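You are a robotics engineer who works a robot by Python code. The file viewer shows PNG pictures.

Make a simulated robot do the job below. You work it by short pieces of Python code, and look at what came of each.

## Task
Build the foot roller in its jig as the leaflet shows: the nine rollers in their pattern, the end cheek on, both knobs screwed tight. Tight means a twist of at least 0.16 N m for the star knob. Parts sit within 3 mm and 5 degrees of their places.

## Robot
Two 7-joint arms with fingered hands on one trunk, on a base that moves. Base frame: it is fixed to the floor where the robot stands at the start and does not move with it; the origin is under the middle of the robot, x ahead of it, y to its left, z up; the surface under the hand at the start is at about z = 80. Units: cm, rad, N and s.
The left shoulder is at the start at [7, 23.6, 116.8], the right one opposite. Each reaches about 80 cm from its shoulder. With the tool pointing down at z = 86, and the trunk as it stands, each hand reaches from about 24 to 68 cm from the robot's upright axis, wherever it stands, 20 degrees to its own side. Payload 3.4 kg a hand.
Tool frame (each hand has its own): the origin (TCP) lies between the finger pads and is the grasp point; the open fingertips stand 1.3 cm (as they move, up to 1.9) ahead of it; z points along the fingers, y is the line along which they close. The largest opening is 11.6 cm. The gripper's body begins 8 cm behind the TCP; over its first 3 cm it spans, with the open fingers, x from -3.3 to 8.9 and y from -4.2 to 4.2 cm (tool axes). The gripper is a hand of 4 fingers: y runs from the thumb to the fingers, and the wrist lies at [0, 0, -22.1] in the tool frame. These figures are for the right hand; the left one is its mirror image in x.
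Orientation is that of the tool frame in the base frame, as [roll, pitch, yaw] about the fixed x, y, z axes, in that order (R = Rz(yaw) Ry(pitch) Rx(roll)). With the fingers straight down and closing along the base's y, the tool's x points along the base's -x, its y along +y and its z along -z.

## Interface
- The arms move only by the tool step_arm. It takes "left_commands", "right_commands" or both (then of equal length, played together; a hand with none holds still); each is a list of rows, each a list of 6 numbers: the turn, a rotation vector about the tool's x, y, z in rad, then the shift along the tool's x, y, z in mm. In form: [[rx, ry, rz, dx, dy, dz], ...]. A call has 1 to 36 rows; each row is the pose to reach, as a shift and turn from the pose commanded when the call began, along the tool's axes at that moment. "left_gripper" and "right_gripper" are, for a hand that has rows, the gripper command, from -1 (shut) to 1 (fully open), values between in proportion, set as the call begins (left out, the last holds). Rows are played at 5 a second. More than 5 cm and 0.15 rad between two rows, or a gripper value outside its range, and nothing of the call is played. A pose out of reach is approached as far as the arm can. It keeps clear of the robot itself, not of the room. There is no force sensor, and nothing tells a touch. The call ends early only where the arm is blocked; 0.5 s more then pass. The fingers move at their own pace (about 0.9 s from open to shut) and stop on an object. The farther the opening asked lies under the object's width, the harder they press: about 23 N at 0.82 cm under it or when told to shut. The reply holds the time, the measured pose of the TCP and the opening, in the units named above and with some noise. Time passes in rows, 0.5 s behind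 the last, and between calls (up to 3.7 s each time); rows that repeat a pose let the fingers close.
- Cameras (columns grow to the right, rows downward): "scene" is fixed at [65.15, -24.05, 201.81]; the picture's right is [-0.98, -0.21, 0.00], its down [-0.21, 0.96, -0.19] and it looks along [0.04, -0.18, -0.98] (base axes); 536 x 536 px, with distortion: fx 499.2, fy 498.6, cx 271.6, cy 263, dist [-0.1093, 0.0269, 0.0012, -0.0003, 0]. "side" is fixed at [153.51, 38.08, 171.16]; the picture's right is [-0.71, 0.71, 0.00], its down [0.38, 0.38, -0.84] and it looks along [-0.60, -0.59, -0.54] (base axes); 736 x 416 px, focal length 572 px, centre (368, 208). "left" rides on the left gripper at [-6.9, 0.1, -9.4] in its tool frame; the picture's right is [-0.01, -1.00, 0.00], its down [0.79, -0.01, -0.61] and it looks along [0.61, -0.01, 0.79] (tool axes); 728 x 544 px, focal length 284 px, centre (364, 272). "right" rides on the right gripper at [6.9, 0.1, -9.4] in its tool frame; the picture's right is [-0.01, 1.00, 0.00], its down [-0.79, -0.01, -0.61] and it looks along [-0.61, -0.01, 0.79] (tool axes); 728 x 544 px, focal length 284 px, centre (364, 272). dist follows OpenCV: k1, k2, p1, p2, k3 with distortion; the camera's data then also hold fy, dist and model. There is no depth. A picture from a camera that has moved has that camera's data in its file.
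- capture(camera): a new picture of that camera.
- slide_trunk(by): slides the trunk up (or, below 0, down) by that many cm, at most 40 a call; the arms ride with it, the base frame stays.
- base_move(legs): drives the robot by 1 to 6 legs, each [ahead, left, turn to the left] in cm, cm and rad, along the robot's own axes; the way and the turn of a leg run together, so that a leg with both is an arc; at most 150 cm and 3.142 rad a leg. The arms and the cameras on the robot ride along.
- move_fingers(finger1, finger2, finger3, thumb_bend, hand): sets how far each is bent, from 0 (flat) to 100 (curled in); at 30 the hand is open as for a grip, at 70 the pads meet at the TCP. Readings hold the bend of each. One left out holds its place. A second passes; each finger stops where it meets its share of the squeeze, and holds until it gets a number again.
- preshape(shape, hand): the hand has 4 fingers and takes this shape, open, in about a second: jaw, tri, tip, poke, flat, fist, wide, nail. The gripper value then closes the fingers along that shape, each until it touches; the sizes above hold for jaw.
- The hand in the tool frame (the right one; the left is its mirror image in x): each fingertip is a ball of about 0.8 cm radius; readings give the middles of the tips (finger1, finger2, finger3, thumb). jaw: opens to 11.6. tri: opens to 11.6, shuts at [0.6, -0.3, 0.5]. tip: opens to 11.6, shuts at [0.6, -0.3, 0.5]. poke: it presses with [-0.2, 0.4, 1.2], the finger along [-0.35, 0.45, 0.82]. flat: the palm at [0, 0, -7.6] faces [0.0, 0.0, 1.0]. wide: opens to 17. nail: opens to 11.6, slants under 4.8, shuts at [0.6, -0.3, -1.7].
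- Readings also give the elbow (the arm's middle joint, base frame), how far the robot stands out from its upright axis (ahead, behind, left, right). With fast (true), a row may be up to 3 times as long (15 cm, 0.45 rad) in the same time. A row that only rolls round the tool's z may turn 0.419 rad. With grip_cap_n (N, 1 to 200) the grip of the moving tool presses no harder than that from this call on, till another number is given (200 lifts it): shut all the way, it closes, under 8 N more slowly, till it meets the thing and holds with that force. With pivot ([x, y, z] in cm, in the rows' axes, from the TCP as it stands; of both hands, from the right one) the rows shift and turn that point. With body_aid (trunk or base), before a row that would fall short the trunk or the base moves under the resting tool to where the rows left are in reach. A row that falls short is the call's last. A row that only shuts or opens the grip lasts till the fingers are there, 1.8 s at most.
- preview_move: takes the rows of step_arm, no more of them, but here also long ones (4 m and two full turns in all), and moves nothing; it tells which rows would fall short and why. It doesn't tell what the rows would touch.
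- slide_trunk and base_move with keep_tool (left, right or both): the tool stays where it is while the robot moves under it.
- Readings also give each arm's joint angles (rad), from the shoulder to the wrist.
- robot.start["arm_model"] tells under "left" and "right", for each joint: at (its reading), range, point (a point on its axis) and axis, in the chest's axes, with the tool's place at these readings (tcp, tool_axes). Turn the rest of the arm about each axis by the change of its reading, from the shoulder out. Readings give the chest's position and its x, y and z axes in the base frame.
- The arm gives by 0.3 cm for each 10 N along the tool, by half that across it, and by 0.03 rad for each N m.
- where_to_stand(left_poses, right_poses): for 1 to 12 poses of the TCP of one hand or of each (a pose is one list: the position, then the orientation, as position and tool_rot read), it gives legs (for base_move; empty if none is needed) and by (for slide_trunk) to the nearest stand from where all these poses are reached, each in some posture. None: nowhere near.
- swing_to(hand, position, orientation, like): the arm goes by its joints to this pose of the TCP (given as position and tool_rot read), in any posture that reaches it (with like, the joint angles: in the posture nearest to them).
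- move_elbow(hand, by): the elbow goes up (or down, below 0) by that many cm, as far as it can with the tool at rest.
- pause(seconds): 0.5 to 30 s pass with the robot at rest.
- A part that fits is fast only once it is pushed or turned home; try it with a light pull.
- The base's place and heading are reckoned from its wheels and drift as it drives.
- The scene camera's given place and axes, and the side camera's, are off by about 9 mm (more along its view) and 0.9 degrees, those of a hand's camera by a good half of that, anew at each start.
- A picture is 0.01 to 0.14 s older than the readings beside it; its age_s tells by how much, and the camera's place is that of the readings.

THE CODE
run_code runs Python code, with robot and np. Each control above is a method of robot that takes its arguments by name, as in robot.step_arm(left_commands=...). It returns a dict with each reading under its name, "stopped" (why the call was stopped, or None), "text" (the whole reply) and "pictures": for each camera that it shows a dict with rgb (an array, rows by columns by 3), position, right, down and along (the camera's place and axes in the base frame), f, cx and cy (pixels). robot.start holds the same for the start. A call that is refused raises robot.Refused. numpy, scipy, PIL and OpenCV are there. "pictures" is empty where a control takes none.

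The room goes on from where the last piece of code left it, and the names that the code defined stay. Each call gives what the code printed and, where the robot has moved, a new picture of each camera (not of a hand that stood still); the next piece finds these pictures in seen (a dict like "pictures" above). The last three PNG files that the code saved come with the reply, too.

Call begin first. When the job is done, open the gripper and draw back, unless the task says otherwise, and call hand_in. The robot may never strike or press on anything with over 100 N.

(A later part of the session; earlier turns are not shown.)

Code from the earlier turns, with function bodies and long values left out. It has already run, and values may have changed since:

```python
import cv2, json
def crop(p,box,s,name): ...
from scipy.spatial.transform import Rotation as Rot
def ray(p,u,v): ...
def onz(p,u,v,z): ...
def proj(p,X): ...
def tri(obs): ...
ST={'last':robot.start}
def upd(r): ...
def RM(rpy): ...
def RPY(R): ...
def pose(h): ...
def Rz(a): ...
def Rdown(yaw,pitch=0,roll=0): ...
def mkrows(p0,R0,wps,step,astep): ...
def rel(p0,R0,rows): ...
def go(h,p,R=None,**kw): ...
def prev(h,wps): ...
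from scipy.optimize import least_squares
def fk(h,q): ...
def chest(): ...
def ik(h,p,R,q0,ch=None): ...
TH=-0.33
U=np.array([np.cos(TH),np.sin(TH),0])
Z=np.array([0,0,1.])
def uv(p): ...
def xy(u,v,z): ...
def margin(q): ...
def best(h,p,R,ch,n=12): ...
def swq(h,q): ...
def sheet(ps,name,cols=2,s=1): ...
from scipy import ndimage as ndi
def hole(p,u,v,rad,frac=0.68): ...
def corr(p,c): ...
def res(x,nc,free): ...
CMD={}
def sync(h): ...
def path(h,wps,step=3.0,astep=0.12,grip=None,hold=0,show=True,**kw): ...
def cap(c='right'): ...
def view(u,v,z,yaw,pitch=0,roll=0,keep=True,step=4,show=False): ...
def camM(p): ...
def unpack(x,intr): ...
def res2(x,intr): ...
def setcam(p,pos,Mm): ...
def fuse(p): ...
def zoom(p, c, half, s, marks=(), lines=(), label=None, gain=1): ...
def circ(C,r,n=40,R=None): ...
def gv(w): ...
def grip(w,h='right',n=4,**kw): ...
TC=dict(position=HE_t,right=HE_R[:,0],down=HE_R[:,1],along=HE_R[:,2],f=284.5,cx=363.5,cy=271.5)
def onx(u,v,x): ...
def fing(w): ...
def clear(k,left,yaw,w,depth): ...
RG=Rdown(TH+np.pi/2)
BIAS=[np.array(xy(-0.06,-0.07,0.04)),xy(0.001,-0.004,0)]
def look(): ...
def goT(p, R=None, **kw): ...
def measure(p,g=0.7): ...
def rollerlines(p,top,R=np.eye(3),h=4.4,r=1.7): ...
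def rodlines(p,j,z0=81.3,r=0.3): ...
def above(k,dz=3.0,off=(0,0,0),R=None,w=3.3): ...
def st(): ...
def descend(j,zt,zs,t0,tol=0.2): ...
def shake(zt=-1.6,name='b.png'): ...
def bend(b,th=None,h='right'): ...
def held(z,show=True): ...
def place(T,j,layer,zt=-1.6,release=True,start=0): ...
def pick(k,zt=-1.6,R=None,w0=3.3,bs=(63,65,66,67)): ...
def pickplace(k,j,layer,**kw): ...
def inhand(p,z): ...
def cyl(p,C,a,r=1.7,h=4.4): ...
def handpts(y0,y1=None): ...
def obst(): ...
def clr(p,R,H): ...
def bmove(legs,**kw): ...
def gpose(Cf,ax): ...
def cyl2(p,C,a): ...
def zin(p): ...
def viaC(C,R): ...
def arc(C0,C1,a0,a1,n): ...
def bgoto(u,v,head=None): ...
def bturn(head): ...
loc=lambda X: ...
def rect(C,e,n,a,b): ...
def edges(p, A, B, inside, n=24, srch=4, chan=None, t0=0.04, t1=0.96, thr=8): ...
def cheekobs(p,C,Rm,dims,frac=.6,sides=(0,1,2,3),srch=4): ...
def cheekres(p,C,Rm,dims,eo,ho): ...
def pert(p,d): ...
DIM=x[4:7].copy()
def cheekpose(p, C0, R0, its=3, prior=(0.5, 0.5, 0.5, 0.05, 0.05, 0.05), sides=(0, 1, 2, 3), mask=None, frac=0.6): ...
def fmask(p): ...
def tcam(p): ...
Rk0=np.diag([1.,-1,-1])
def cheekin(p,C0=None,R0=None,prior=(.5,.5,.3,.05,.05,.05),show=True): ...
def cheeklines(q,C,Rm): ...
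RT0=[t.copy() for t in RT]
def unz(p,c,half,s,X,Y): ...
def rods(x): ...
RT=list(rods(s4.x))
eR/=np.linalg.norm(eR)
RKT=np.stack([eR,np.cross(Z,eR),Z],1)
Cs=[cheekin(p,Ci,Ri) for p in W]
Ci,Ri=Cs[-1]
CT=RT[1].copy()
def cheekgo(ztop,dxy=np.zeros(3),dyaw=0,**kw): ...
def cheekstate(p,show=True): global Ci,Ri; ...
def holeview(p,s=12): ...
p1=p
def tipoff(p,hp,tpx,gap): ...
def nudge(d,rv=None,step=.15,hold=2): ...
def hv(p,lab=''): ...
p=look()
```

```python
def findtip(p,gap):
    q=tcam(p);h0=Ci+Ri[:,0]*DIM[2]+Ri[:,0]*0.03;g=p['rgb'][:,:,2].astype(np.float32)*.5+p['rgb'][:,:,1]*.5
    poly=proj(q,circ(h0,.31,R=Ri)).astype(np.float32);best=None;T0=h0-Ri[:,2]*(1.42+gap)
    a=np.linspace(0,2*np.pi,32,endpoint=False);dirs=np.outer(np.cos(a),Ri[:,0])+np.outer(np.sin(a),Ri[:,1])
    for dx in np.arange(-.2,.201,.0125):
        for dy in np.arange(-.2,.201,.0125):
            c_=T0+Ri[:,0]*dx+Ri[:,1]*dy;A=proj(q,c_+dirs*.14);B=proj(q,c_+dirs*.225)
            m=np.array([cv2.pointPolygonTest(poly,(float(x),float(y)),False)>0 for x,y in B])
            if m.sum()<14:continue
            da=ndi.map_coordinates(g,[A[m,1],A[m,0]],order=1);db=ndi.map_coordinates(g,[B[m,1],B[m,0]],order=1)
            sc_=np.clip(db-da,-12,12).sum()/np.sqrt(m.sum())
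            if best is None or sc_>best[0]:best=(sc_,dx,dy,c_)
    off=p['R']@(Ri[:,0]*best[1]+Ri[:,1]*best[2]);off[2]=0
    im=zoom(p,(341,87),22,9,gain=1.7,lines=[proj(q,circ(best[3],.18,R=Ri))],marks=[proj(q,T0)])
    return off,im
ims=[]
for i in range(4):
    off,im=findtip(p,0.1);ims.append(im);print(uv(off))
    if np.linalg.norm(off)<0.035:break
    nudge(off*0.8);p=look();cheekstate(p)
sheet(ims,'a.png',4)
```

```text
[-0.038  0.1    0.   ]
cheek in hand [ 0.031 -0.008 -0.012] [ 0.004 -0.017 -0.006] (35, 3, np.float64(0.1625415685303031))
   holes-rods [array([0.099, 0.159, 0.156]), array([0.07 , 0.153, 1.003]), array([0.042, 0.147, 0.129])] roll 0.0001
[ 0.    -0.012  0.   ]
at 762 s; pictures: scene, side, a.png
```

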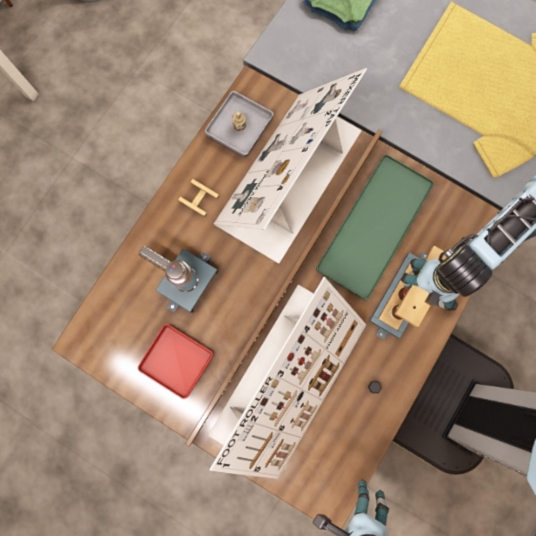

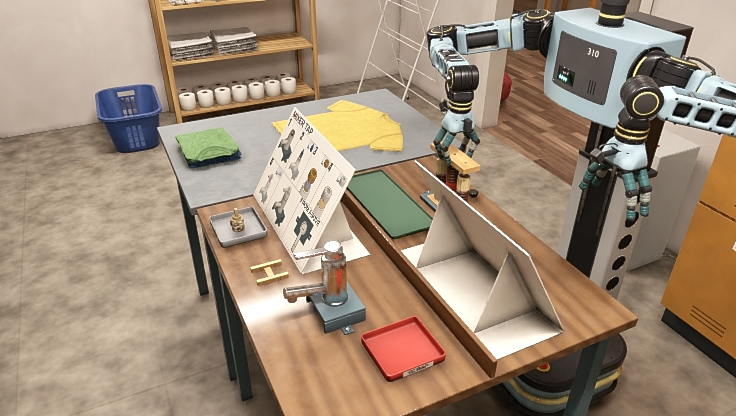

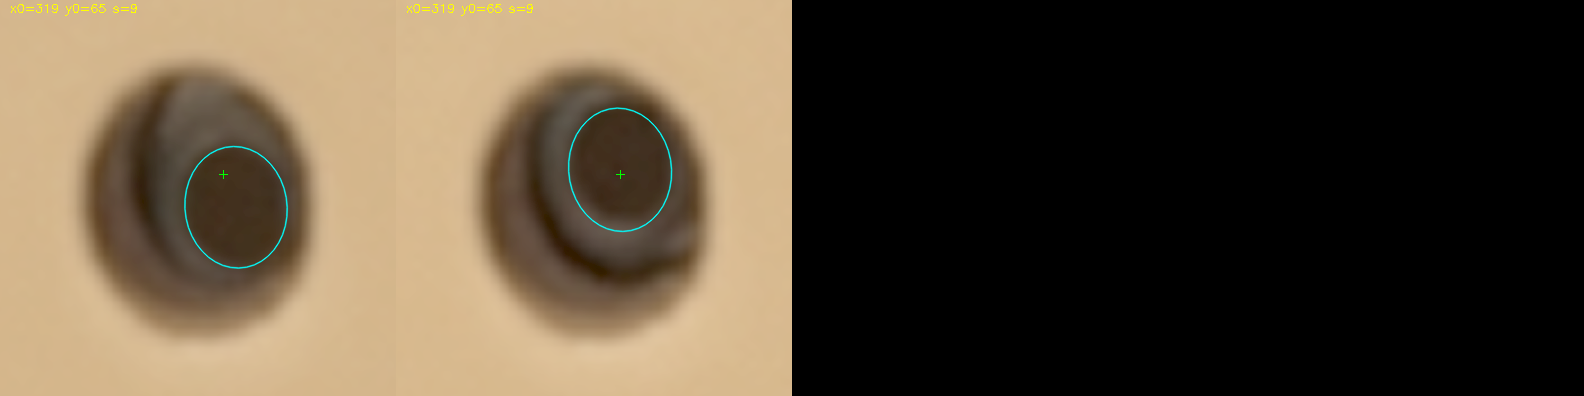

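```python
ims=[];pit0=Rot.from_matrix(Ri@Rk0.T).as_rotvec()[1];z0c=Ci[2]
def cheekstep(d,rv=None):
    nudge(d,rv,step=.1,hold=1);p=look();C,Rm=cheekstate(p,show=False)
    rv_=Rot.from_matrix(Ri@Rk0.T).as_rotvec();gap=C[2]-1.42-RT[0][2]
    off,im=findtip(p,gap);ims.append(im)
    print('gap',round(gap,2),'lag',round(p['p'][2]-p['cp'][2]-BIAS[0][2],2),'inhand',Ci,rv_,'tip',uv(off)[:2],'yaw',round(np.arctan2(Rm[:,0]@np.cross(Z,eR),Rm[:,0]@eR),4),'w',ST['last']['right_grip_width'])
    return p,off,rv_,gap
p,off,rv_,gap=cheekstep(xy(.016,0,-.08),np.array([0,0,-.003]))
for i in range(5):
    p,off,rv_,gap=cheekstep(off*.6+xy(0,0,-.15))
    if abs(rv_[1]-pit0)>.012 or abs(Ci[2]-z0c)>.08 or p['p'][2]-p['cp'][2]-BIAS[0][2]>.25: print('contact');break
sheet(ims,'a.png',4)
```

```text
gap 0.08 lag 0.04 inhand [ 0.031 -0.007 -0.012] [ 0.004 -0.017 -0.006] tip [ 0.013 -0.037] yaw -0.0012 w 4.9
gap -0.08 lag 0.03 inhand [ 0.037 -0.    -0.019] [ 0.005 -0.02  -0.008] tip [-0.012 -0.   ] yaw 0.0003 w 4.9
gap -0.18 lag 0.06 inhand [ 0.071 -0.023 -0.029] [ 0.001 -0.016 -0.007] tip [-0.     0.025] yaw -0.0008 w 4.9
gap -0.45 lag -0.05 inhand [ 0.069 -0.025 -0.027] [ 0.001 -0.016 -0.007] tip [0.05  0.013] yaw -0.0012 w 4.9
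gap -0.62 lag -0.08 inhand [ 0.074 -0.023 -0.034] [ 0.003 -0.018 -0.008] tip [-0.025 -0.038] yaw -0.0005 w 4.9
gap -0.68 lag 0.01 inhand [ 0.072 -0.023 -0.032] [ 0.002 -0.017 -0.008] tip [-0.037 -0.   ] yaw -0.0001 w 4.9
at 766 s; pictures: scene, right, side, a.png
```

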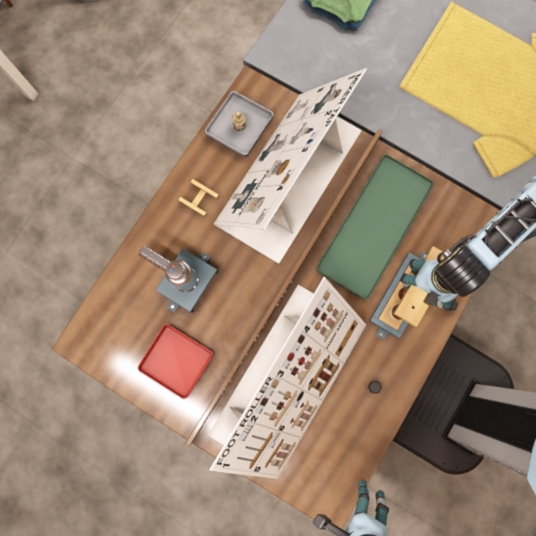

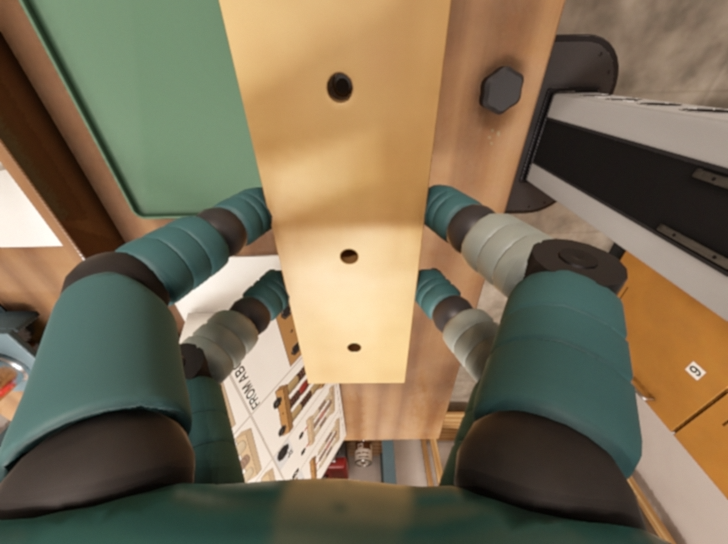

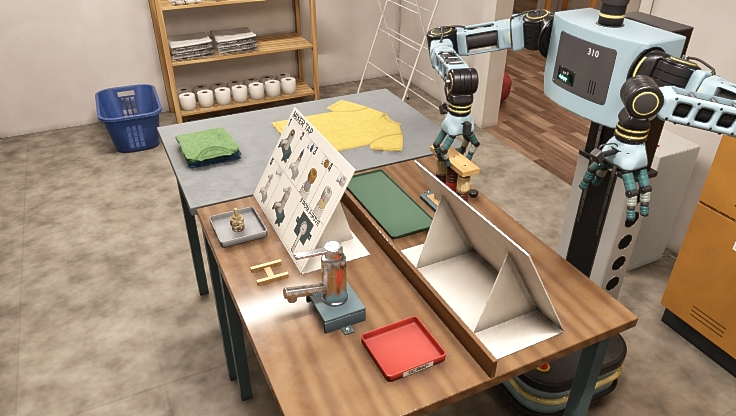

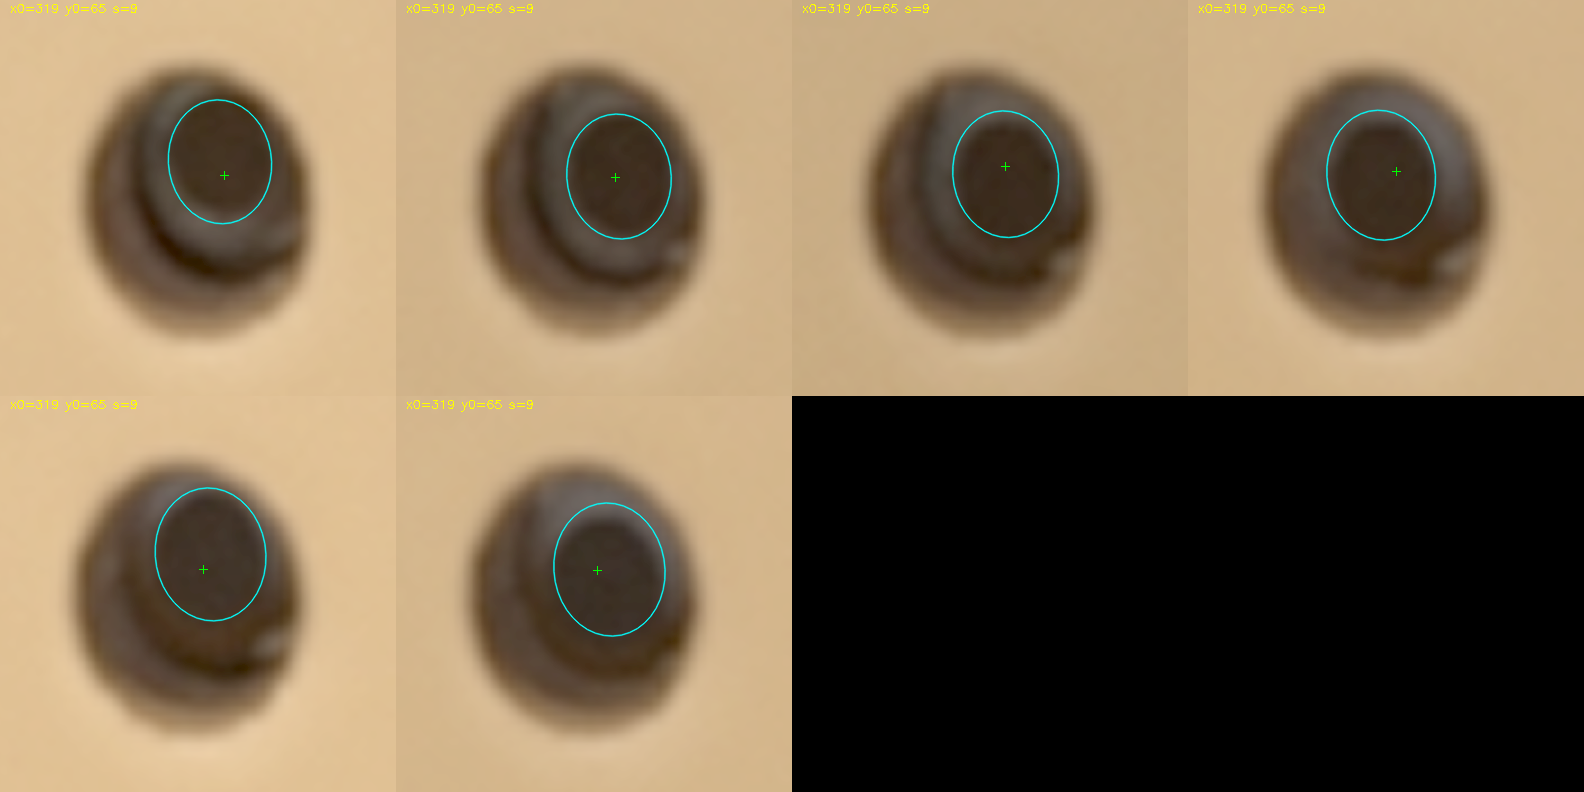

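```python
ims=[]
def down(dz):
    nudge(xy(0,0,-dz),step=.15,hold=1);p=look();lag=p['p'][2]-p['cp'][2]-BIAS[0][2]
    print('tcp z',round(p['p'][2],2),'cmd',round(p['cp'][2]+BIAS[0][2],2),'lag',round(lag,2),uv(p['p'])[:2],'w',ST['last']['right_grip_width'],end=' ')
    C,Rm=cheekin(p,Ci,Ri);ims.append(zoom(p,(350,220),(110,190),1.6));return p,lag,C
for dz in (.3,.3,.3,.25,.15,.15,.12,.12,.12,.12):
    p,lag,C=down(dz)
    if lag>0.17 or C[2]<Ci[2]-.1: break
sheet(ims[-4:],'a.png',4)
```

```text
tcp z 97.5 cmd 97.52 lag -0.02 [ 49.564 -31.093] w 4.9 cheek in hand [ 0.069 -0.026 -0.03 ] [-0.001 -0.015 -0.007] (33, 3, np.float64(0.07904997642813794))
tcp z 97.28 cmd 97.22 lag 0.06 [ 49.404 -31.151] w 4.91 cheek in hand [ 0.07  -0.034 -0.022] [-0.003 -0.016 -0.008] (35, 2, np.float64(0.12173599102260979))
tcp z 96.85 cmd 96.92 lag -0.07 [ 49.449 -31.101] w 4.91 cheek in hand [ 0.065 -0.031 -0.025] [-0.002 -0.015 -0.007] (34, 2, np.float64(0.1405928070836464))
tcp z 96.64 cmd 96.67 lag -0.04 [ 49.507 -31.111] w 4.91 cheek in hand [ 0.038 -0.03  -0.028] [ 0.002 -0.014 -0.006] (33, 2, np.float64(0.2663779159804156))
tcp z 96.6 cmd 96.52 lag 0.08 [ 49.492 -31.07 ] w 4.91 cheek in hand [-0.04  -0.02  -0.004] [ 0.007 -0.013 -0.007] (35, 2, np.float64(0.3479955977422833))
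tcp z 96.39 cmd 96.37 lag 0.02 [ 49.411 -31.126] w 4.91 cheek in hand [-0.05  -0.041 -0.05 ] [-0.003 -0.004 -0.008] (35, 3, np.float64(0.25478127488240637))
tcp z 96.19 cmd 96.25 lag -0.07 [ 49.489 -31.148] w 4.91 cheek in hand [ 0.024 -0.029 -0.016] [ 0.001 -0.015 -0.007] (33, 3, np.float64(0.1854666502227459))
tcp z 96.21 cmd 96.13 lag 0.08 [ 49.428 -31.175] w 4.91 cheek in hand [-0.031 -0.032 -0.048] [ 0.004 -0.017 -0.008] (34, 3, np.float64(0.1735865521434487))
tcp z 96.19 cmd 96.01 lag 0.17 [ 49.452 -31.175] w 4.91 cheek in hand [ 0.031 -0.032 -0.041] [ 0.001 -0.025 -0.006] (34, 3, np.float64(0.16970796487265183))
at 773 s; pictures: scene, right, side, a.png
```

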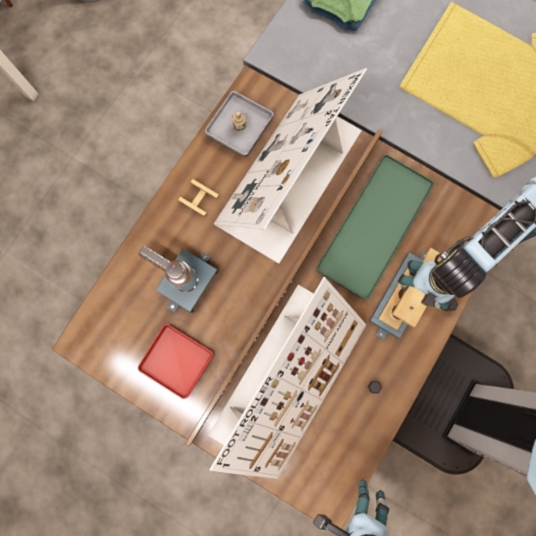

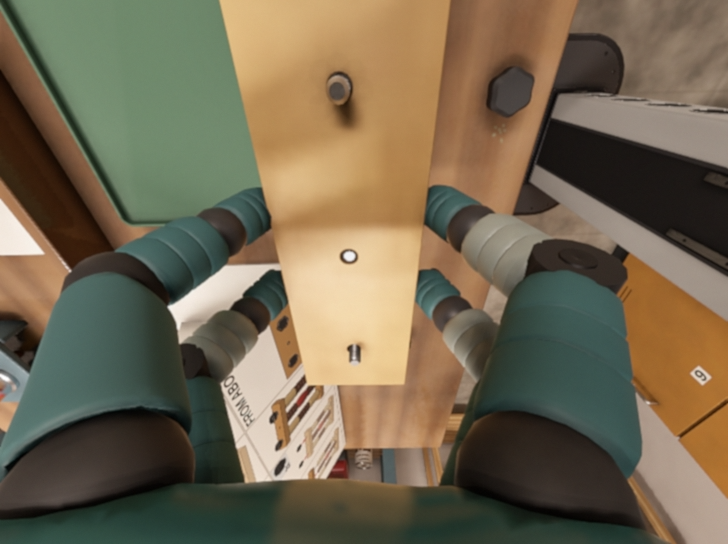

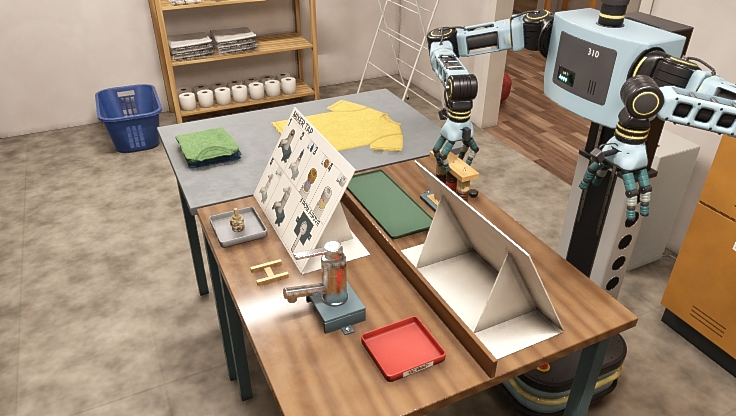

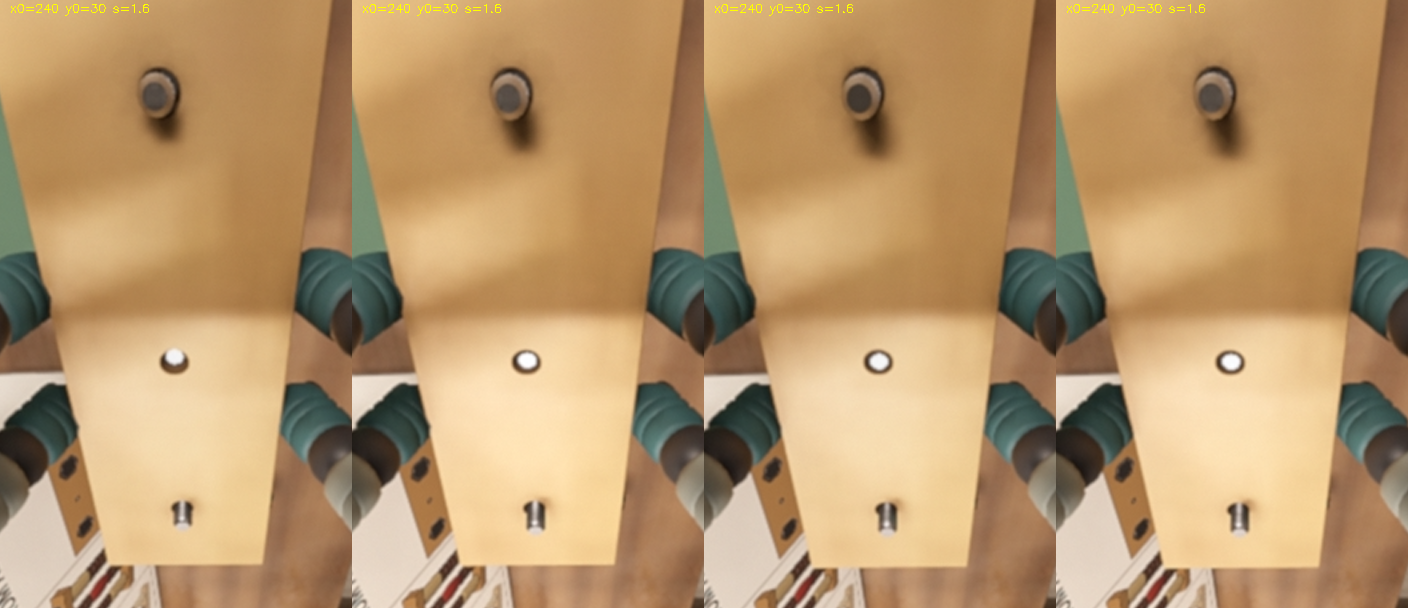

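```python
nudge(xy(0,0,.15),hold=1);grip(5.6,n=4);grip(8,n=3)
goT(np.r_[CT[:2],102],step=1.5,hold=1);pa=look()
C,Rm,info=cheekpose(pa,np.r_[CT[:2],96.22],RKT,prior=(.3,.3,.3,.05,.05,.05),mask=fmask(pa));print(uv(C),Rot.from_matrix(Rm@RKT.T).as_rotvec(),info)
d=RT[1]-RT0[1];K1=xy(36.93,-34.06,81.6)+d*[1,1,0];K2=xy(43.5,-6.8,81.6)+d*[1,1,0];print(uv(K1),uv(K2))
W=[]
goT(K1+xy(0,0,20),step=3)
for dp,R in [(xy(-1,3,8),RG),(xy(-1,7,4),RG),(xy(-1,-2,6),RG)]:
    r=prev('right',[(K1+dp,R)])
    if 'fall short' in r['text']: break
    goT(K1+dp,R,step=2,hold=2,grip=gv(5));W.append(look());measure(W[-1])
print(ST['last']['right_joint angles'])
sheet([zoom(p,proj(p,K1)[0],50,5) for p in W],'a.png',3)
```

```text
[ 49.47  -31.091  96.217] [ 0.     0.008 -0.004] (56, 2, np.float64(0.135386618069687))
[ 38.186 -35.23   81.6  ] [44.756 -7.97  81.6  ]
every row is in reach
right fingertips at the last pose, as now bent (base frame): [[19.5, -42.9, 89.0], [20.7, -39.3, 89.1], [29.8, -42.4, 89.0], [28.6, -45.9, 89.1]]
every row is in reach
right fingertips at the last pose, as now bent (base frame): [[22.3, -39.4, 85.1], [23.5, -35.8, 85.1], [29.8, -37.9, 85.2], [28.5, -41.5, 85.1]]
every row is in reach
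right fingertips at the last pose, as now bent (base frame): [[19.2, -48.0, 86.9], [20.4, -44.4, 87.0], [26.7, -46.5, 87.0], [25.4, -50.1, 87.0]]
[1.091, 1.028, -1.74, 2.349, 0.972, -1.347, -1.733]
at 784 s; pictures: scene, right, side, a.png
```

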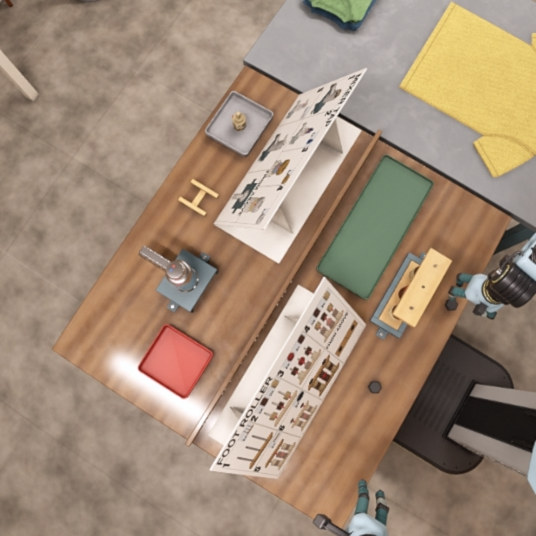

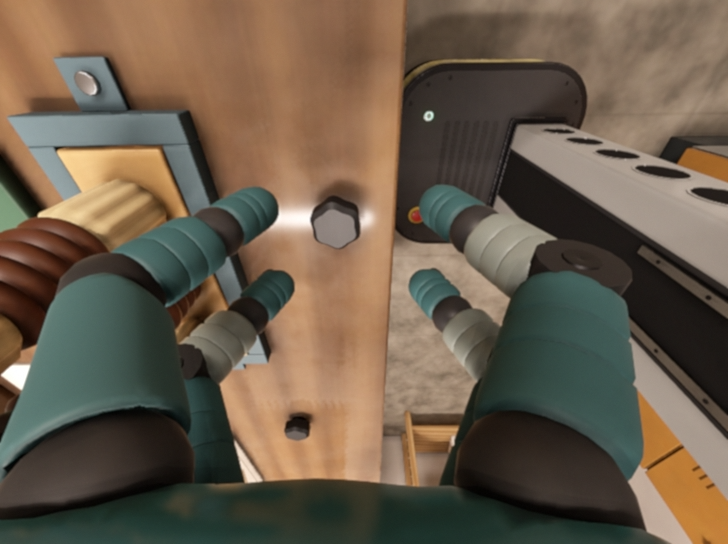

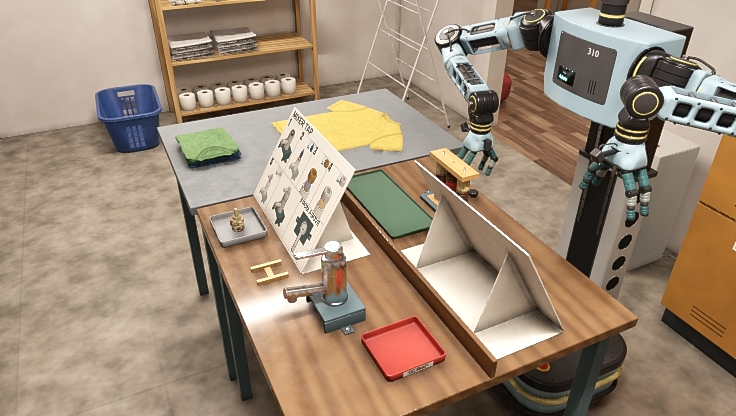

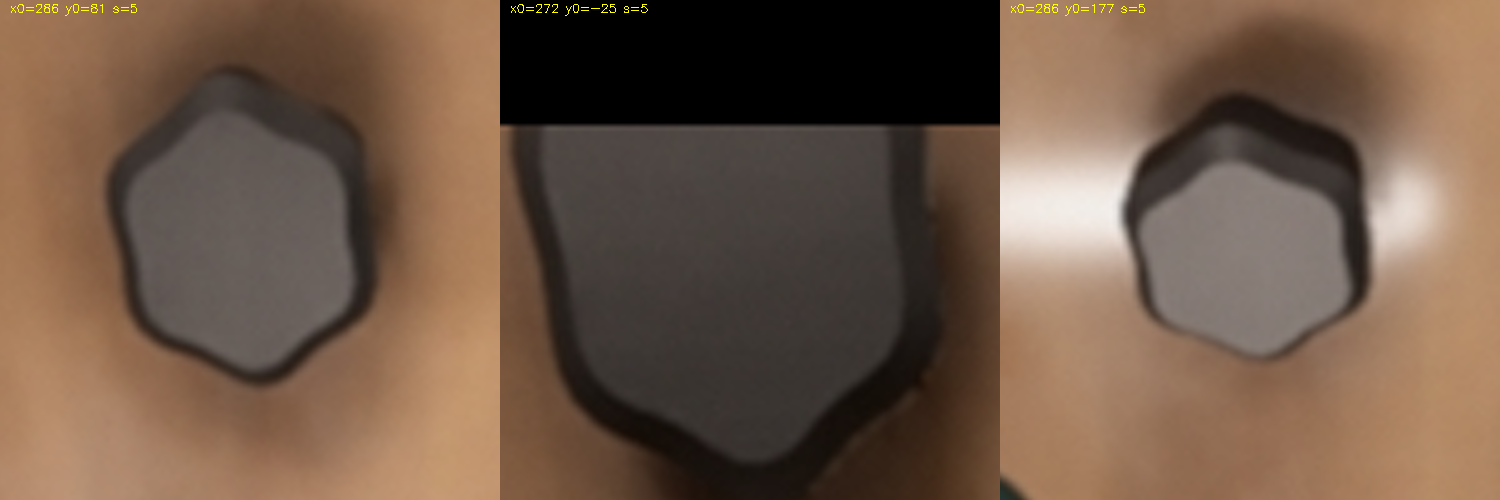

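```python
v0=[(225,108),(337,165),(352,293),(260,372),(140,310),(126,192)];v2=[(229,160),(338,207),(347,308),(262,355),(155,318),(140,222)]
Vx=[]
for a,b in zip(v0,v2):
    Xr,er=tri([(W[0],286+(a[0]+.5)/5-.5,81+(a[1]+.5)/5-.5),(W[2],286+(b[0]+.5)/5-.5,177+(b[1]+.5)/5-.5)]);Vx.append(Xr)
Vx=np.array(Vx);K1=Vx.mean(0);print(uv(K1),Vx[:,2],np.linalg.norm((Vx-K1)[:,:2],axis=1),[round(np.arctan2(*uv(v-K1)[[1,0]]),2) for v in Vx])
Rs=Rdown(TH+np.pi/2,-0.85);w=[(K1+xy(-.6,-6,7),Rdown(TH+np.pi/2,-0.4)),(np.r_[K1[:2],84.6]+xy(-.6,-5,0),Rs)]
r=prev('right',w)
if 'fall short' not in r['text']:
    for p_,R_ in w: goT(p_,R_,step=1.5,hold=1,grip=gv(7))
    ps=look();print(ST['last']['right_joint angles'])
    L=[proj(ps,[np.r_[K1[:2],z]-U*2,np.r_[K1[:2],z]+U*2]) for z in (80,80.5,81,81.5,82)]
    sheet([zoom(ps,proj(ps,K1-Z)[0],40,9,gain=1.8),zoom(ps,proj(ps,K1-Z)[0],40,9,gain=1.8,lines=L)],'a.png',2)
```

```text
[ 38.21  -35.437  82.308] [82.174 82.34  82.564 82.129 82.471 82.169] [1.215 1.283 1.245 1.349 1.244 1.252] [np.float64(-1.5), np.float64(-2.55), np.float64(2.78), np.float64(1.65), np.float64(0.51), np.float64(-0.38)]
right hand would fall short: row 3 (row 3: joint 7 at its end (1 is at the shoulder); short by 0.7 cm and 0.07 rad; another posture of the arm reaches the last pose; with body_aid the robot looks for a place from which the rows are in reach)
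right fingertips at the last pose, as now bent (base frame): [[19.0, -50.3, 82.7], [19.8, -47.9, 85.6], [26.1, -50.1, 85.6], [25.3, -52.5, 82.7]]
at 784 s; pictures: scene, side
```

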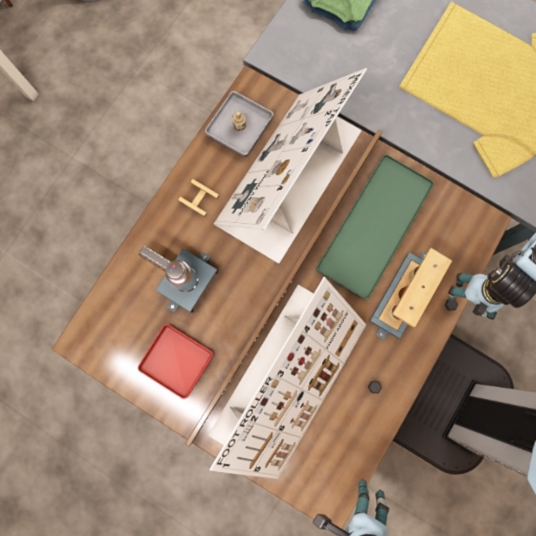

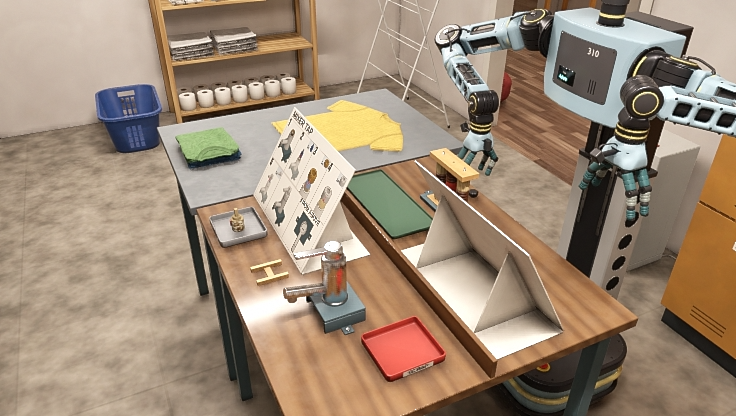

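```python
yw=np.pi/2-0.35;Rs=Rdown(TH+yw,-0.8);dv=Rz(TH+yw)@[1,0,0]
w=[(np.r_[K1[:2],88]-dv*6,Rdown(TH+yw,-0.4)),(np.r_[K1[:2],84.8]-dv*5,Rs)]
r=prev('right',w)
if 'fall short' not in r['text']:
    for p_,R_ in w: goT(p_,R_,step=1.5,hold=1,grip=gv(6))
    ps=look();print(ST['last']['right_joint angles']);sv=np.cross(Z,dv)
    L=[proj(ps,[np.r_[K1[:2],z]-sv*2,np.r_[K1[:2],z]+sv*2]) for z in (80,80.5,81,81.5,82)]
    sheet([zoom(ps,proj(ps,K1-Z)[0],40,9,gain=1.8),zoom(ps,proj(ps,K1-Z)[0],40,9,gain=1.8,lines=L)],'a.png',2)
```

```text
every row is in reach
right fingertips at the last pose, as now bent (base frame): [[18.3, -48.6, 83.0], [20.0, -46.5, 85.7], [25.1, -50.7, 85.7], [23.4, -52.7, 83.0]]
[0.81, 1.609, -1.782, 2.264, 2.028, -0.215, -2.957]
at 789 s; pictures: scene, right, side, a.png
```

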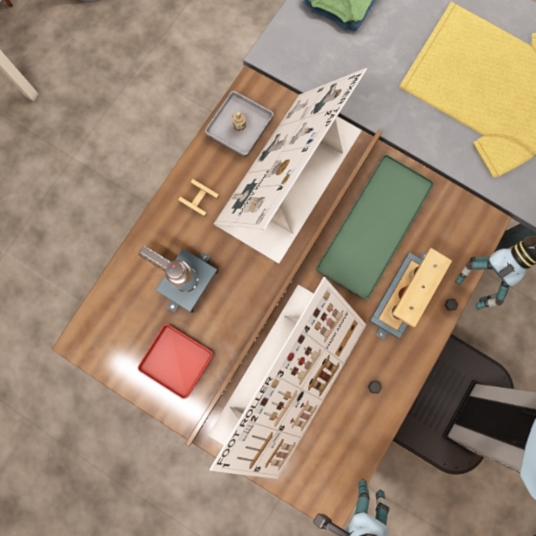

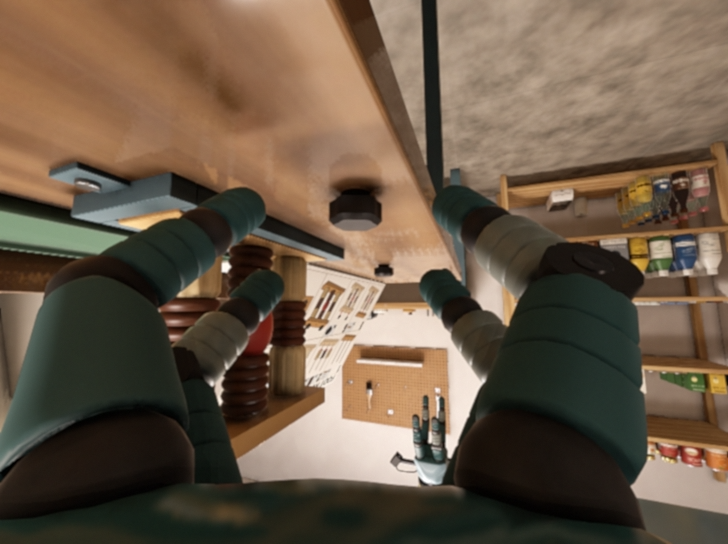

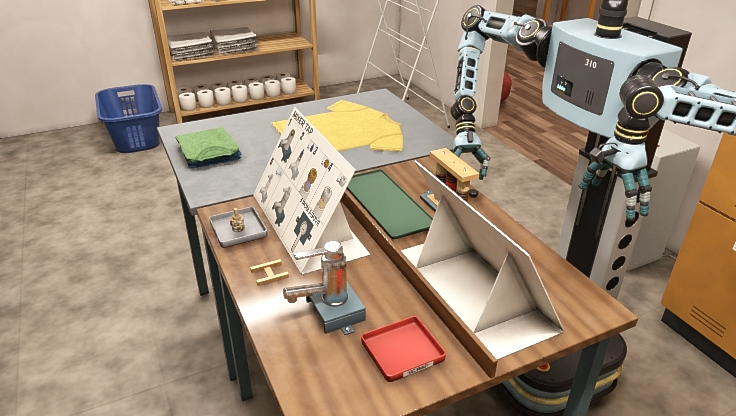

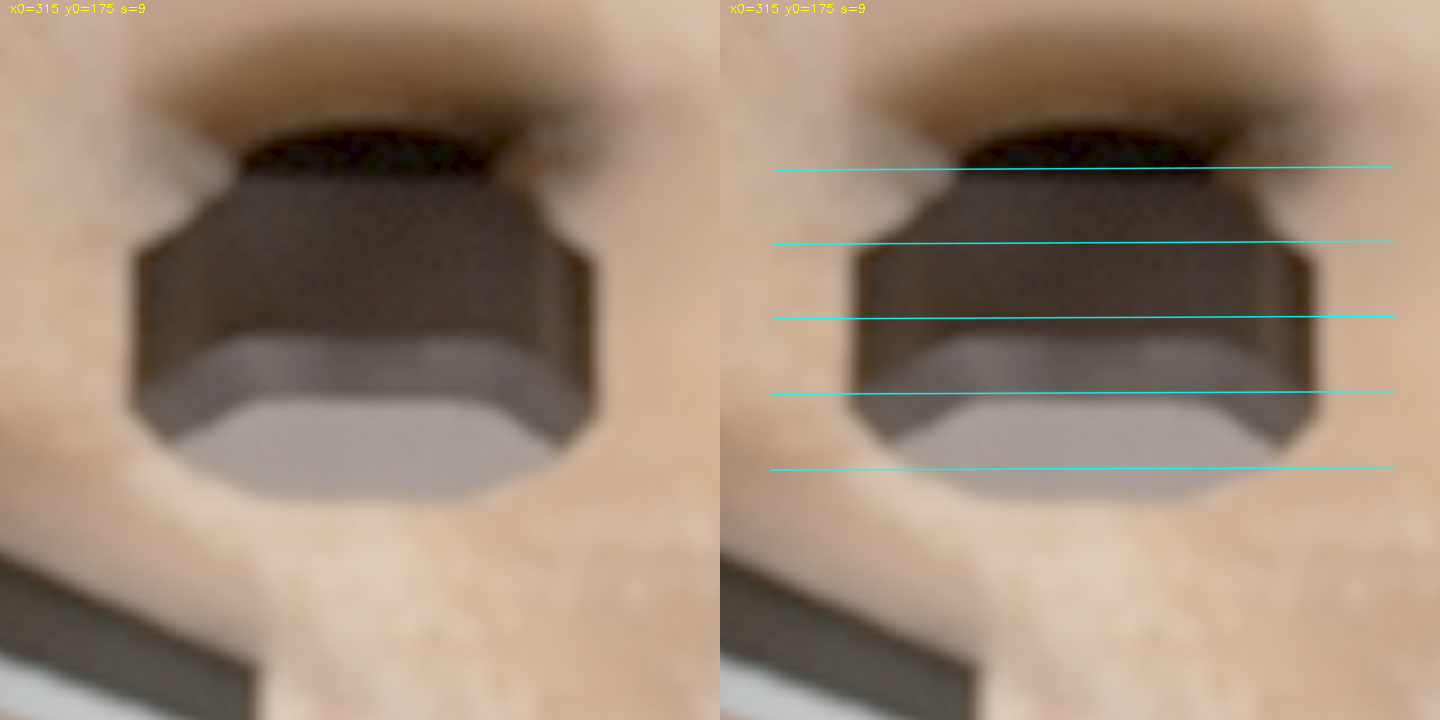

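```python
goT(np.r_[K1[:2],88]-dv*6,Rdown(TH+yw,-0.4),step=1.5);goT(np.r_[K1[:2],89]+xy(0,2,0),RG,step=1.5,hold=1)
KP=dict(r0=1.39,a=.10,ts=.86,zc=.29,zw=1.27)
TT=np.linspace(0,2*np.pi,120,endpoint=False)
def knobrings(C,Rm,phi):
    r=KP['r0']+KP['a']*np.cos(6*(TT-phi));ring=lambda r,z:np.c_[r*np.cos(TT),r*np.sin(TT),np.full(len(TT),-z)]@Rm.T+C
    return [ring(r*KP['ts'],0),ring(r,KP['zc']),ring(r,(KP['zc']+KP['zw'])/2),ring(r,KP['zw']),ring(r*0+.85,1.88)]
AA=np.linspace(-np.pi,np.pi,72,endpoint=False);AD=np.c_[np.cos(AA),np.sin(AA)]
def radial(Q,c):
    A=Q-c;B=np.roll(A,-1,0);D=B-A
    den=AD[:,None,0]*D[None,:,1]-AD[:,None,1]*D[None,:,0];den=np.where(np.abs(den)<1e-9,1e-9,den)
    t=(A[None,:,0]*D[None,:,1]-A[None,:,1]*D[None,:,0])/den;s_=(A[None,:,0]*AD[:,None,1]-A[None,:,1]*AD[:,None,0])/den
    return np.where((s_>=0)&(s_<=1),t,0).max(1)
def knobmodel(p,C,Rm,phi,c):
    Rg=[radial(proj(p,r),c) for r in knobrings(C,Rm,phi)];return np.max(Rg,0),Rg[0]
def knobobs(p,C,Rm,phi,srch):
    c=proj(p,C-Rm[:,2]*.2)[0];sil,top=knobmodel(p,C,Rm,phi,c);im=p['rgb'].astype(np.float32);so=[];to=[]
    s_=np.arange(-srch,srch+.01,.25)
    for i,dd in enumerate(AD):
        pts=c+(sil[i]+s_)[:,None]*dd
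        if pts.min()<2 or pts[:,1].max()>470:continue
        ch=[ndi.map_coordinates(im[:,:,k],[pts[:,1],pts[:,0]],order=1) for k in range(3)]
        gr=ndi.gaussian_filter1d(ch[0],2,order=1,mode='nearest')*4;k=np.argmax(gr)
        if gr[k]>8 and 2<k<len(s_)-3:
            ko=min(k+8,len(s_)-1);ki=max(k-8,0)
            if ch[0][ko]>ch[1][ko]+12 and ch[0][ki]>=ch[1][ki]-2:
                w=np.maximum(gr-gr[k]*.5,0)*(np.abs(s_-s_[k])<1.3);so.append((i,sil[i]+(w*s_).sum()/w.sum()))
        s2_=s_[np.abs(s_)<=min(srch,4)];pts=c+(top[i]+s2_)[:,None]*dd
        g=ndi.map_coordinates(im[:,:,1],[pts[:,1],pts[:,0]],order=1);gr=-ndi.gaussian_filter1d(g,2,order=1,mode='nearest')*4;k=np.argmax(gr)
        if gr[k]>3.5 and 2<k<len(s2_)-3 and sil[i]-top[i]>2.5:
            w=np.maximum(gr-gr[k]*.5,0)*(np.abs(s2_-s2_[k])<1.3);to.append((i,top[i]+(w*s2_).sum()/w.sum()))
    return c,np.array(so).reshape(-1,2),np.array(to).reshape(-1,2)
def knobres(p,C,Rm,phi,ob):
    c,so,to=ob;sil,top=knobmodel(p,C,Rm,phi,c)
    return np.r_[sil[so[:,0].astype(int)]-so[:,1],top[to[:,0].astype(int)]-to[:,1]]/.4
def knobfit(p,C0,R0,phi0,prior=(.5,.5,.01,.001,.001),srchs=(7,4,3),scan=False):
    if scan:
        ob=knobobs(p,C0,R0,phi0,9);cand=phi0+np.arange(-.5,.53,.1)
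        phi0=cand[np.argmin([np.std(knobres(p,C0,R0,f,ob)) for f in cand])]
    d=np.zeros(6);get=lambda d:(C0+d[:3],R0@Rot.from_rotvec([d[3],d[4],0]).as_matrix(),phi0+d[5])
    for s_ in srchs:
        ob=knobobs(p,*get(d),s_)
        so=least_squares(lambda d:np.r_[knobres(p,*get(d),ob),d[:5]/np.array(prior),d[5]/1.],d,loss='soft_l1',x_scale=[.1,.1,.1,.05,.05,.1],diff_step=None);d=so.x
    return (*get(d),(len(ob[1]),len(ob[2]),round(float(np.median(np.abs(so.fun))),2)))
def knoblines(p,C,Rm,phi):
    c=proj(p,C-Rm[:,2]*.2)[0];sil,top=knobmodel(p,C,Rm,phi,c);cl=lambda a:np.vstack([a,a[:1]])
    return [cl(c+AD*sil[:,None]),(cl(c+AD*top[:,None]),(255,0,255))]
W=[W[0],W[2],look()];measure(W[-1])
K1=onz(W[0],286+240/5-.4,81+240/5-.4,81.88);phi=TH+0.6
for it in range(2):
    fits=[knobfit(p,K1,np.eye(3),phi) for p in W]
    for f in fits: print(uv(f[0]),f[2]-TH,f[3])
    obs=[knobobs(p,*f[:3],3) for p,f in zip(W,fits)]
    def fk_(x):
        KP.update(zip(('r0','a','ts','zc','zw'),x[:5]))
        return np.r_[np.concatenate([knobres(p,np.r_[x[5+3*i:7+3*i],81.88],np.eye(3),x[7+3*i],obs[i]) for i,p in enumerate(W)]),(x[3]-.29)/.02,(x[4]-1.27)/.02]
    so=least_squares(fk_,np.r_[list(KP.values()),np.concatenate([np.r_[f[0][:2],f[2]] for f in fits])],loss='soft_l1');fk_(so.x);print(KP)
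K1=np.mean([f[0] for f in fits],0);phi1=np.mean([f[2] for f in fits])
sheet([zoom(p,proj(p,K1)[0],45,5,lines=knoblines(p,*f[:3]),gain=1.4) for p,f in zip(W,fits)],'a.png',3)
```

```text
[ 38.218 -35.405  82.348] 0.6184761298642689 (68, 53, 1.14)
[ 38.171 -35.537  82.526] 0.6239662303306333 (67, 38, 0.78)
[ 38.264 -35.411  82.329] 0.6206049831087677 (70, 49, 1.12)
{'r0': np.float64(1.4571565489451381), 'a': np.float64(0.08076334742960686), 'ts': np.float64(0.8298185338182937), 'zc': np.float64(0.24526671324218022), 'zw': np.float64(1.3093266715943812)}
[ 38.256 -35.331  81.88 ] 0.6222693257610032 (68, 72, 0.32)
[ 38.236 -35.219  81.89 ] 0.6214458306681497 (67, 47, 0.45)
[ 38.279 -35.311  81.874] 0.6192467681650102 (70, 72, 0.33)
{'r0': np.float64(1.4579880701349766), 'a': np.float64(0.08076029669579327), 'ts': np.float64(0.8298235340648783), 'zc': np.float64(0.25104056280603265), 'zw': np.float64(1.3086590187529878)}
at 793 s; pictures: scene, right, side, a.png
```

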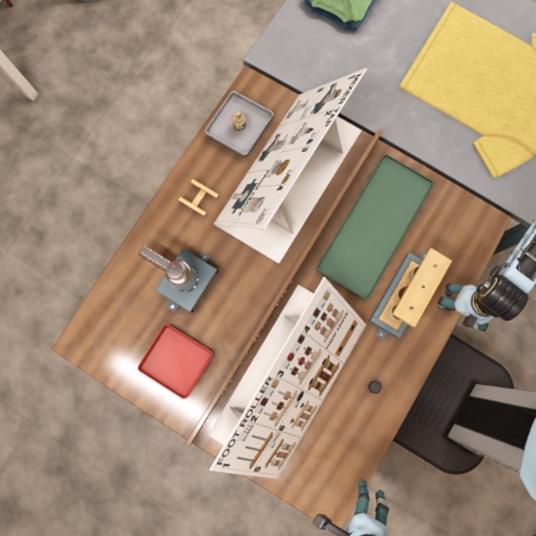

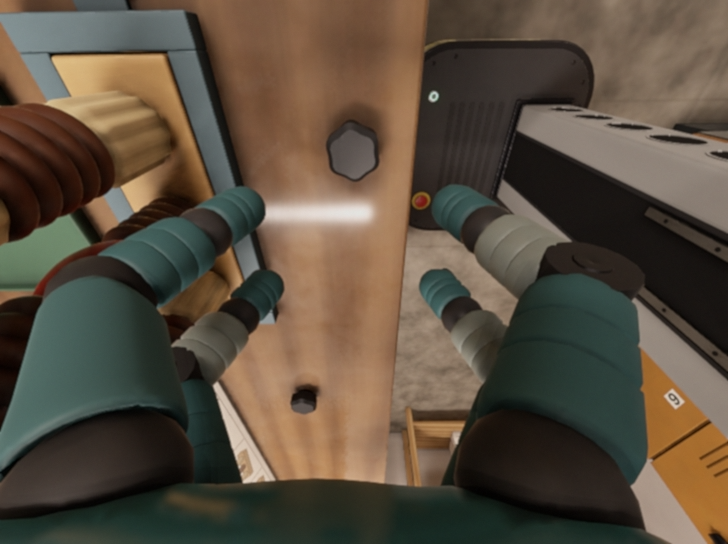

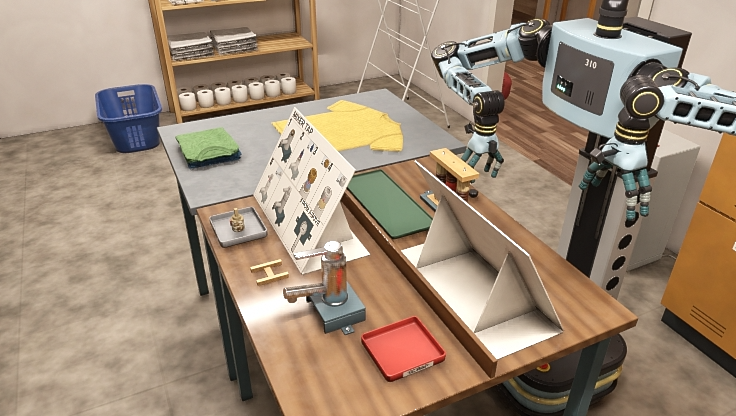

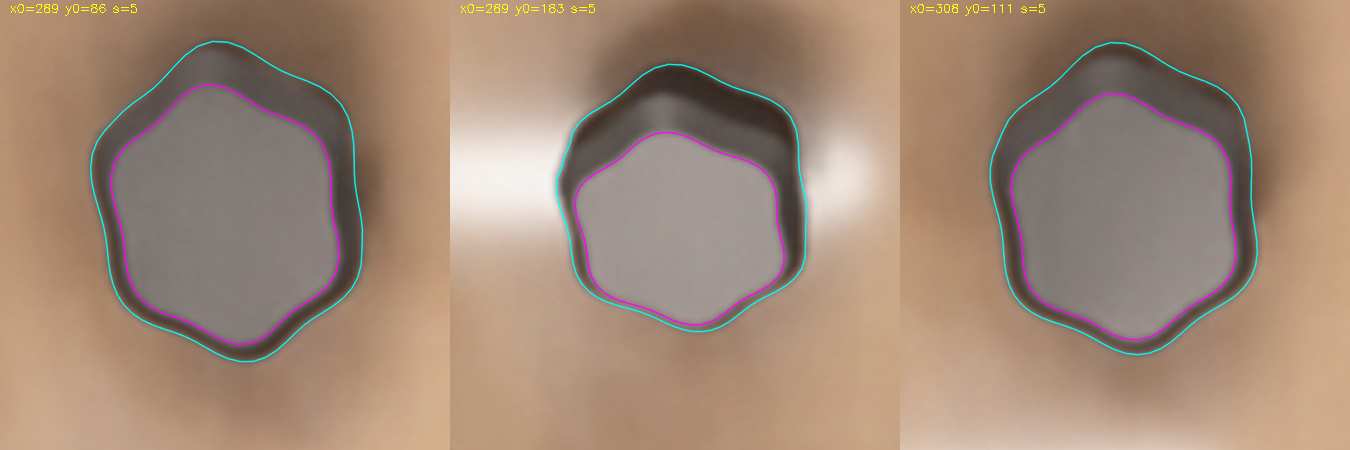

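```python
FLIP=np.diag([1.,-1,-1])   # knob frame (z up) in the tool frame
def knobin(p,C0,phi0,prior=(.4,.4,.1,.04,.04),R0=None,show=True,**kw):
    C,Rm,ph,info=knobfit(tcam(p),C0,FLIP if R0 is None else R0,phi0,prior=prior,**kw)
    if show:print('  knob in hand',C,'axis',Rm[:,2],'phi',round(ph,3),info)
    return C,Rm,ph
def kz(p,f=None,lab=''): return zoom(p,(348,205),70,2.8,lines=knoblines(tcam(p),*f) if f else (),gain=1.3,label=lab)
def knobpick(K,phi,yaw0=np.pi/2):
    yaw=phi-np.pi/6+np.pi/2;yaw+=np.round((TH+yaw0-yaw)/(np.pi/3))*np.pi/3;R=Rdown(yaw);print('yaw',yaw-TH)
    at=lambda K,z:np.r_[(K-R@[1.9,0,0])[:2],z]
    goT(at(K,84.5),R,step=1.5,hold=2,grip=gv(3.9),grip_cap_n=15);p=look();measure(p)
    f=knobfit(p,K,np.eye(3),phi);print(uv(f[0]-K),f[2]-phi,f[3]);K=f[0]
    goT(at(K,82.3),R,step=.7,hold=1);p=look();measure(p,.5)
    goT(at(K,81.62),R,step=.4,hold=2);pa=look();Ct=pa['R'].T@(K-pa['p'])
    ph=np.arctan2(*(FLIP@pa['R'].T@[np.cos(phi),np.sin(phi),0])[[1,0]])
    f0=knobin(pa,Ct,ph,prior=(.4,.4,.04,.003,.003))
    for w in (3.1,2.7,2.1):
        grip(w,n=4,grip_cap_n=15);st()
    pb=look();f1=knobin(pb,f0[0],f0[2])
    goT(at(K,82.3),R,step=.3,hold=2);pc=look();f2=knobin(pc,f0[0],f1[2]);st()
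    p0c,R0c=CMD['right']
    path('right',[(p0c+Z*1.2,R0c),(p0c,R0c)],step=3,show=False);upd(robot.pause(seconds=5));st();pd=look();f3=knobin(pd,f0[0],f1[2])
    sheet([kz(pa,f0),kz(pb,f1),kz(pc,f2),kz(pd,f3)],'a.png',4)
    return f3,R
fk1,RN=knobpick(K1,phi1)
```

```text
yaw 1.6681848593946522
[-0.007  0.03  -0.03 ] -0.0015349479078948791 (69, 46, 0.29)
  knob in hand [ 1.927  0.002 -0.353] axis [-0.012  0.001 -1.   ] phi 2.094 (70, 23, 0.41)
797.4 3.17 [[1.93, 2.31, 0.39], [-1.96, 2.35, 0.39], [-1.91, -2.34, 0.52], [1.94, -2.41, 0.37]] [60.0, 59.0, 59.0, 59.0]
799.3 2.61 [[1.94, 2.21, 0.52], [-1.95, 2.04, 0.38], [-1.92, -1.95, 0.41], [1.9, -2.17, 0.53]] [61.0, 62.0, 62.0, 61.0]
800.7 2.37 [[1.95, 2.17, 0.49], [-1.87, 1.17, 0.15], [-1.94, -1.21, 0.19], [1.96, -2.0, 0.44]] [61.0, 68.0, 69.0, 61.0]
  knob in hand [ 2.141  0.027 -0.391] axis [-0.016  0.016 -1.   ] phi 2.094 (44, 31, 0.26)
  knob in hand [ 2.146  0.009 -0.403] axis [-0.016  0.006 -1.   ] phi 2.091 (37, 30, 0.31)
801.9 2.4 [[1.95, 2.17, 0.49], [-1.86, 1.37, 0.27], [-1.9, -1.37, 0.26], [1.86, -2.1, 0.36]] [61.0, 66.0, 67.0, 61.0]
807.8 2.4 [[1.95, 2.17, 0.49], [-1.86, 1.37, 0.27], [-1.9, -1.37, 0.26], [1.86, -2.1, 0.36]] [61.0, 66.0, 67.0, 61.0]
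  knob in hand [ 2.148  0.01  -0.404] axis [-0.017  0.012 -1.   ] phi 2.088 (31, 31, 0.26)
at 808 s; pictures: scene, right, side, a.png
```

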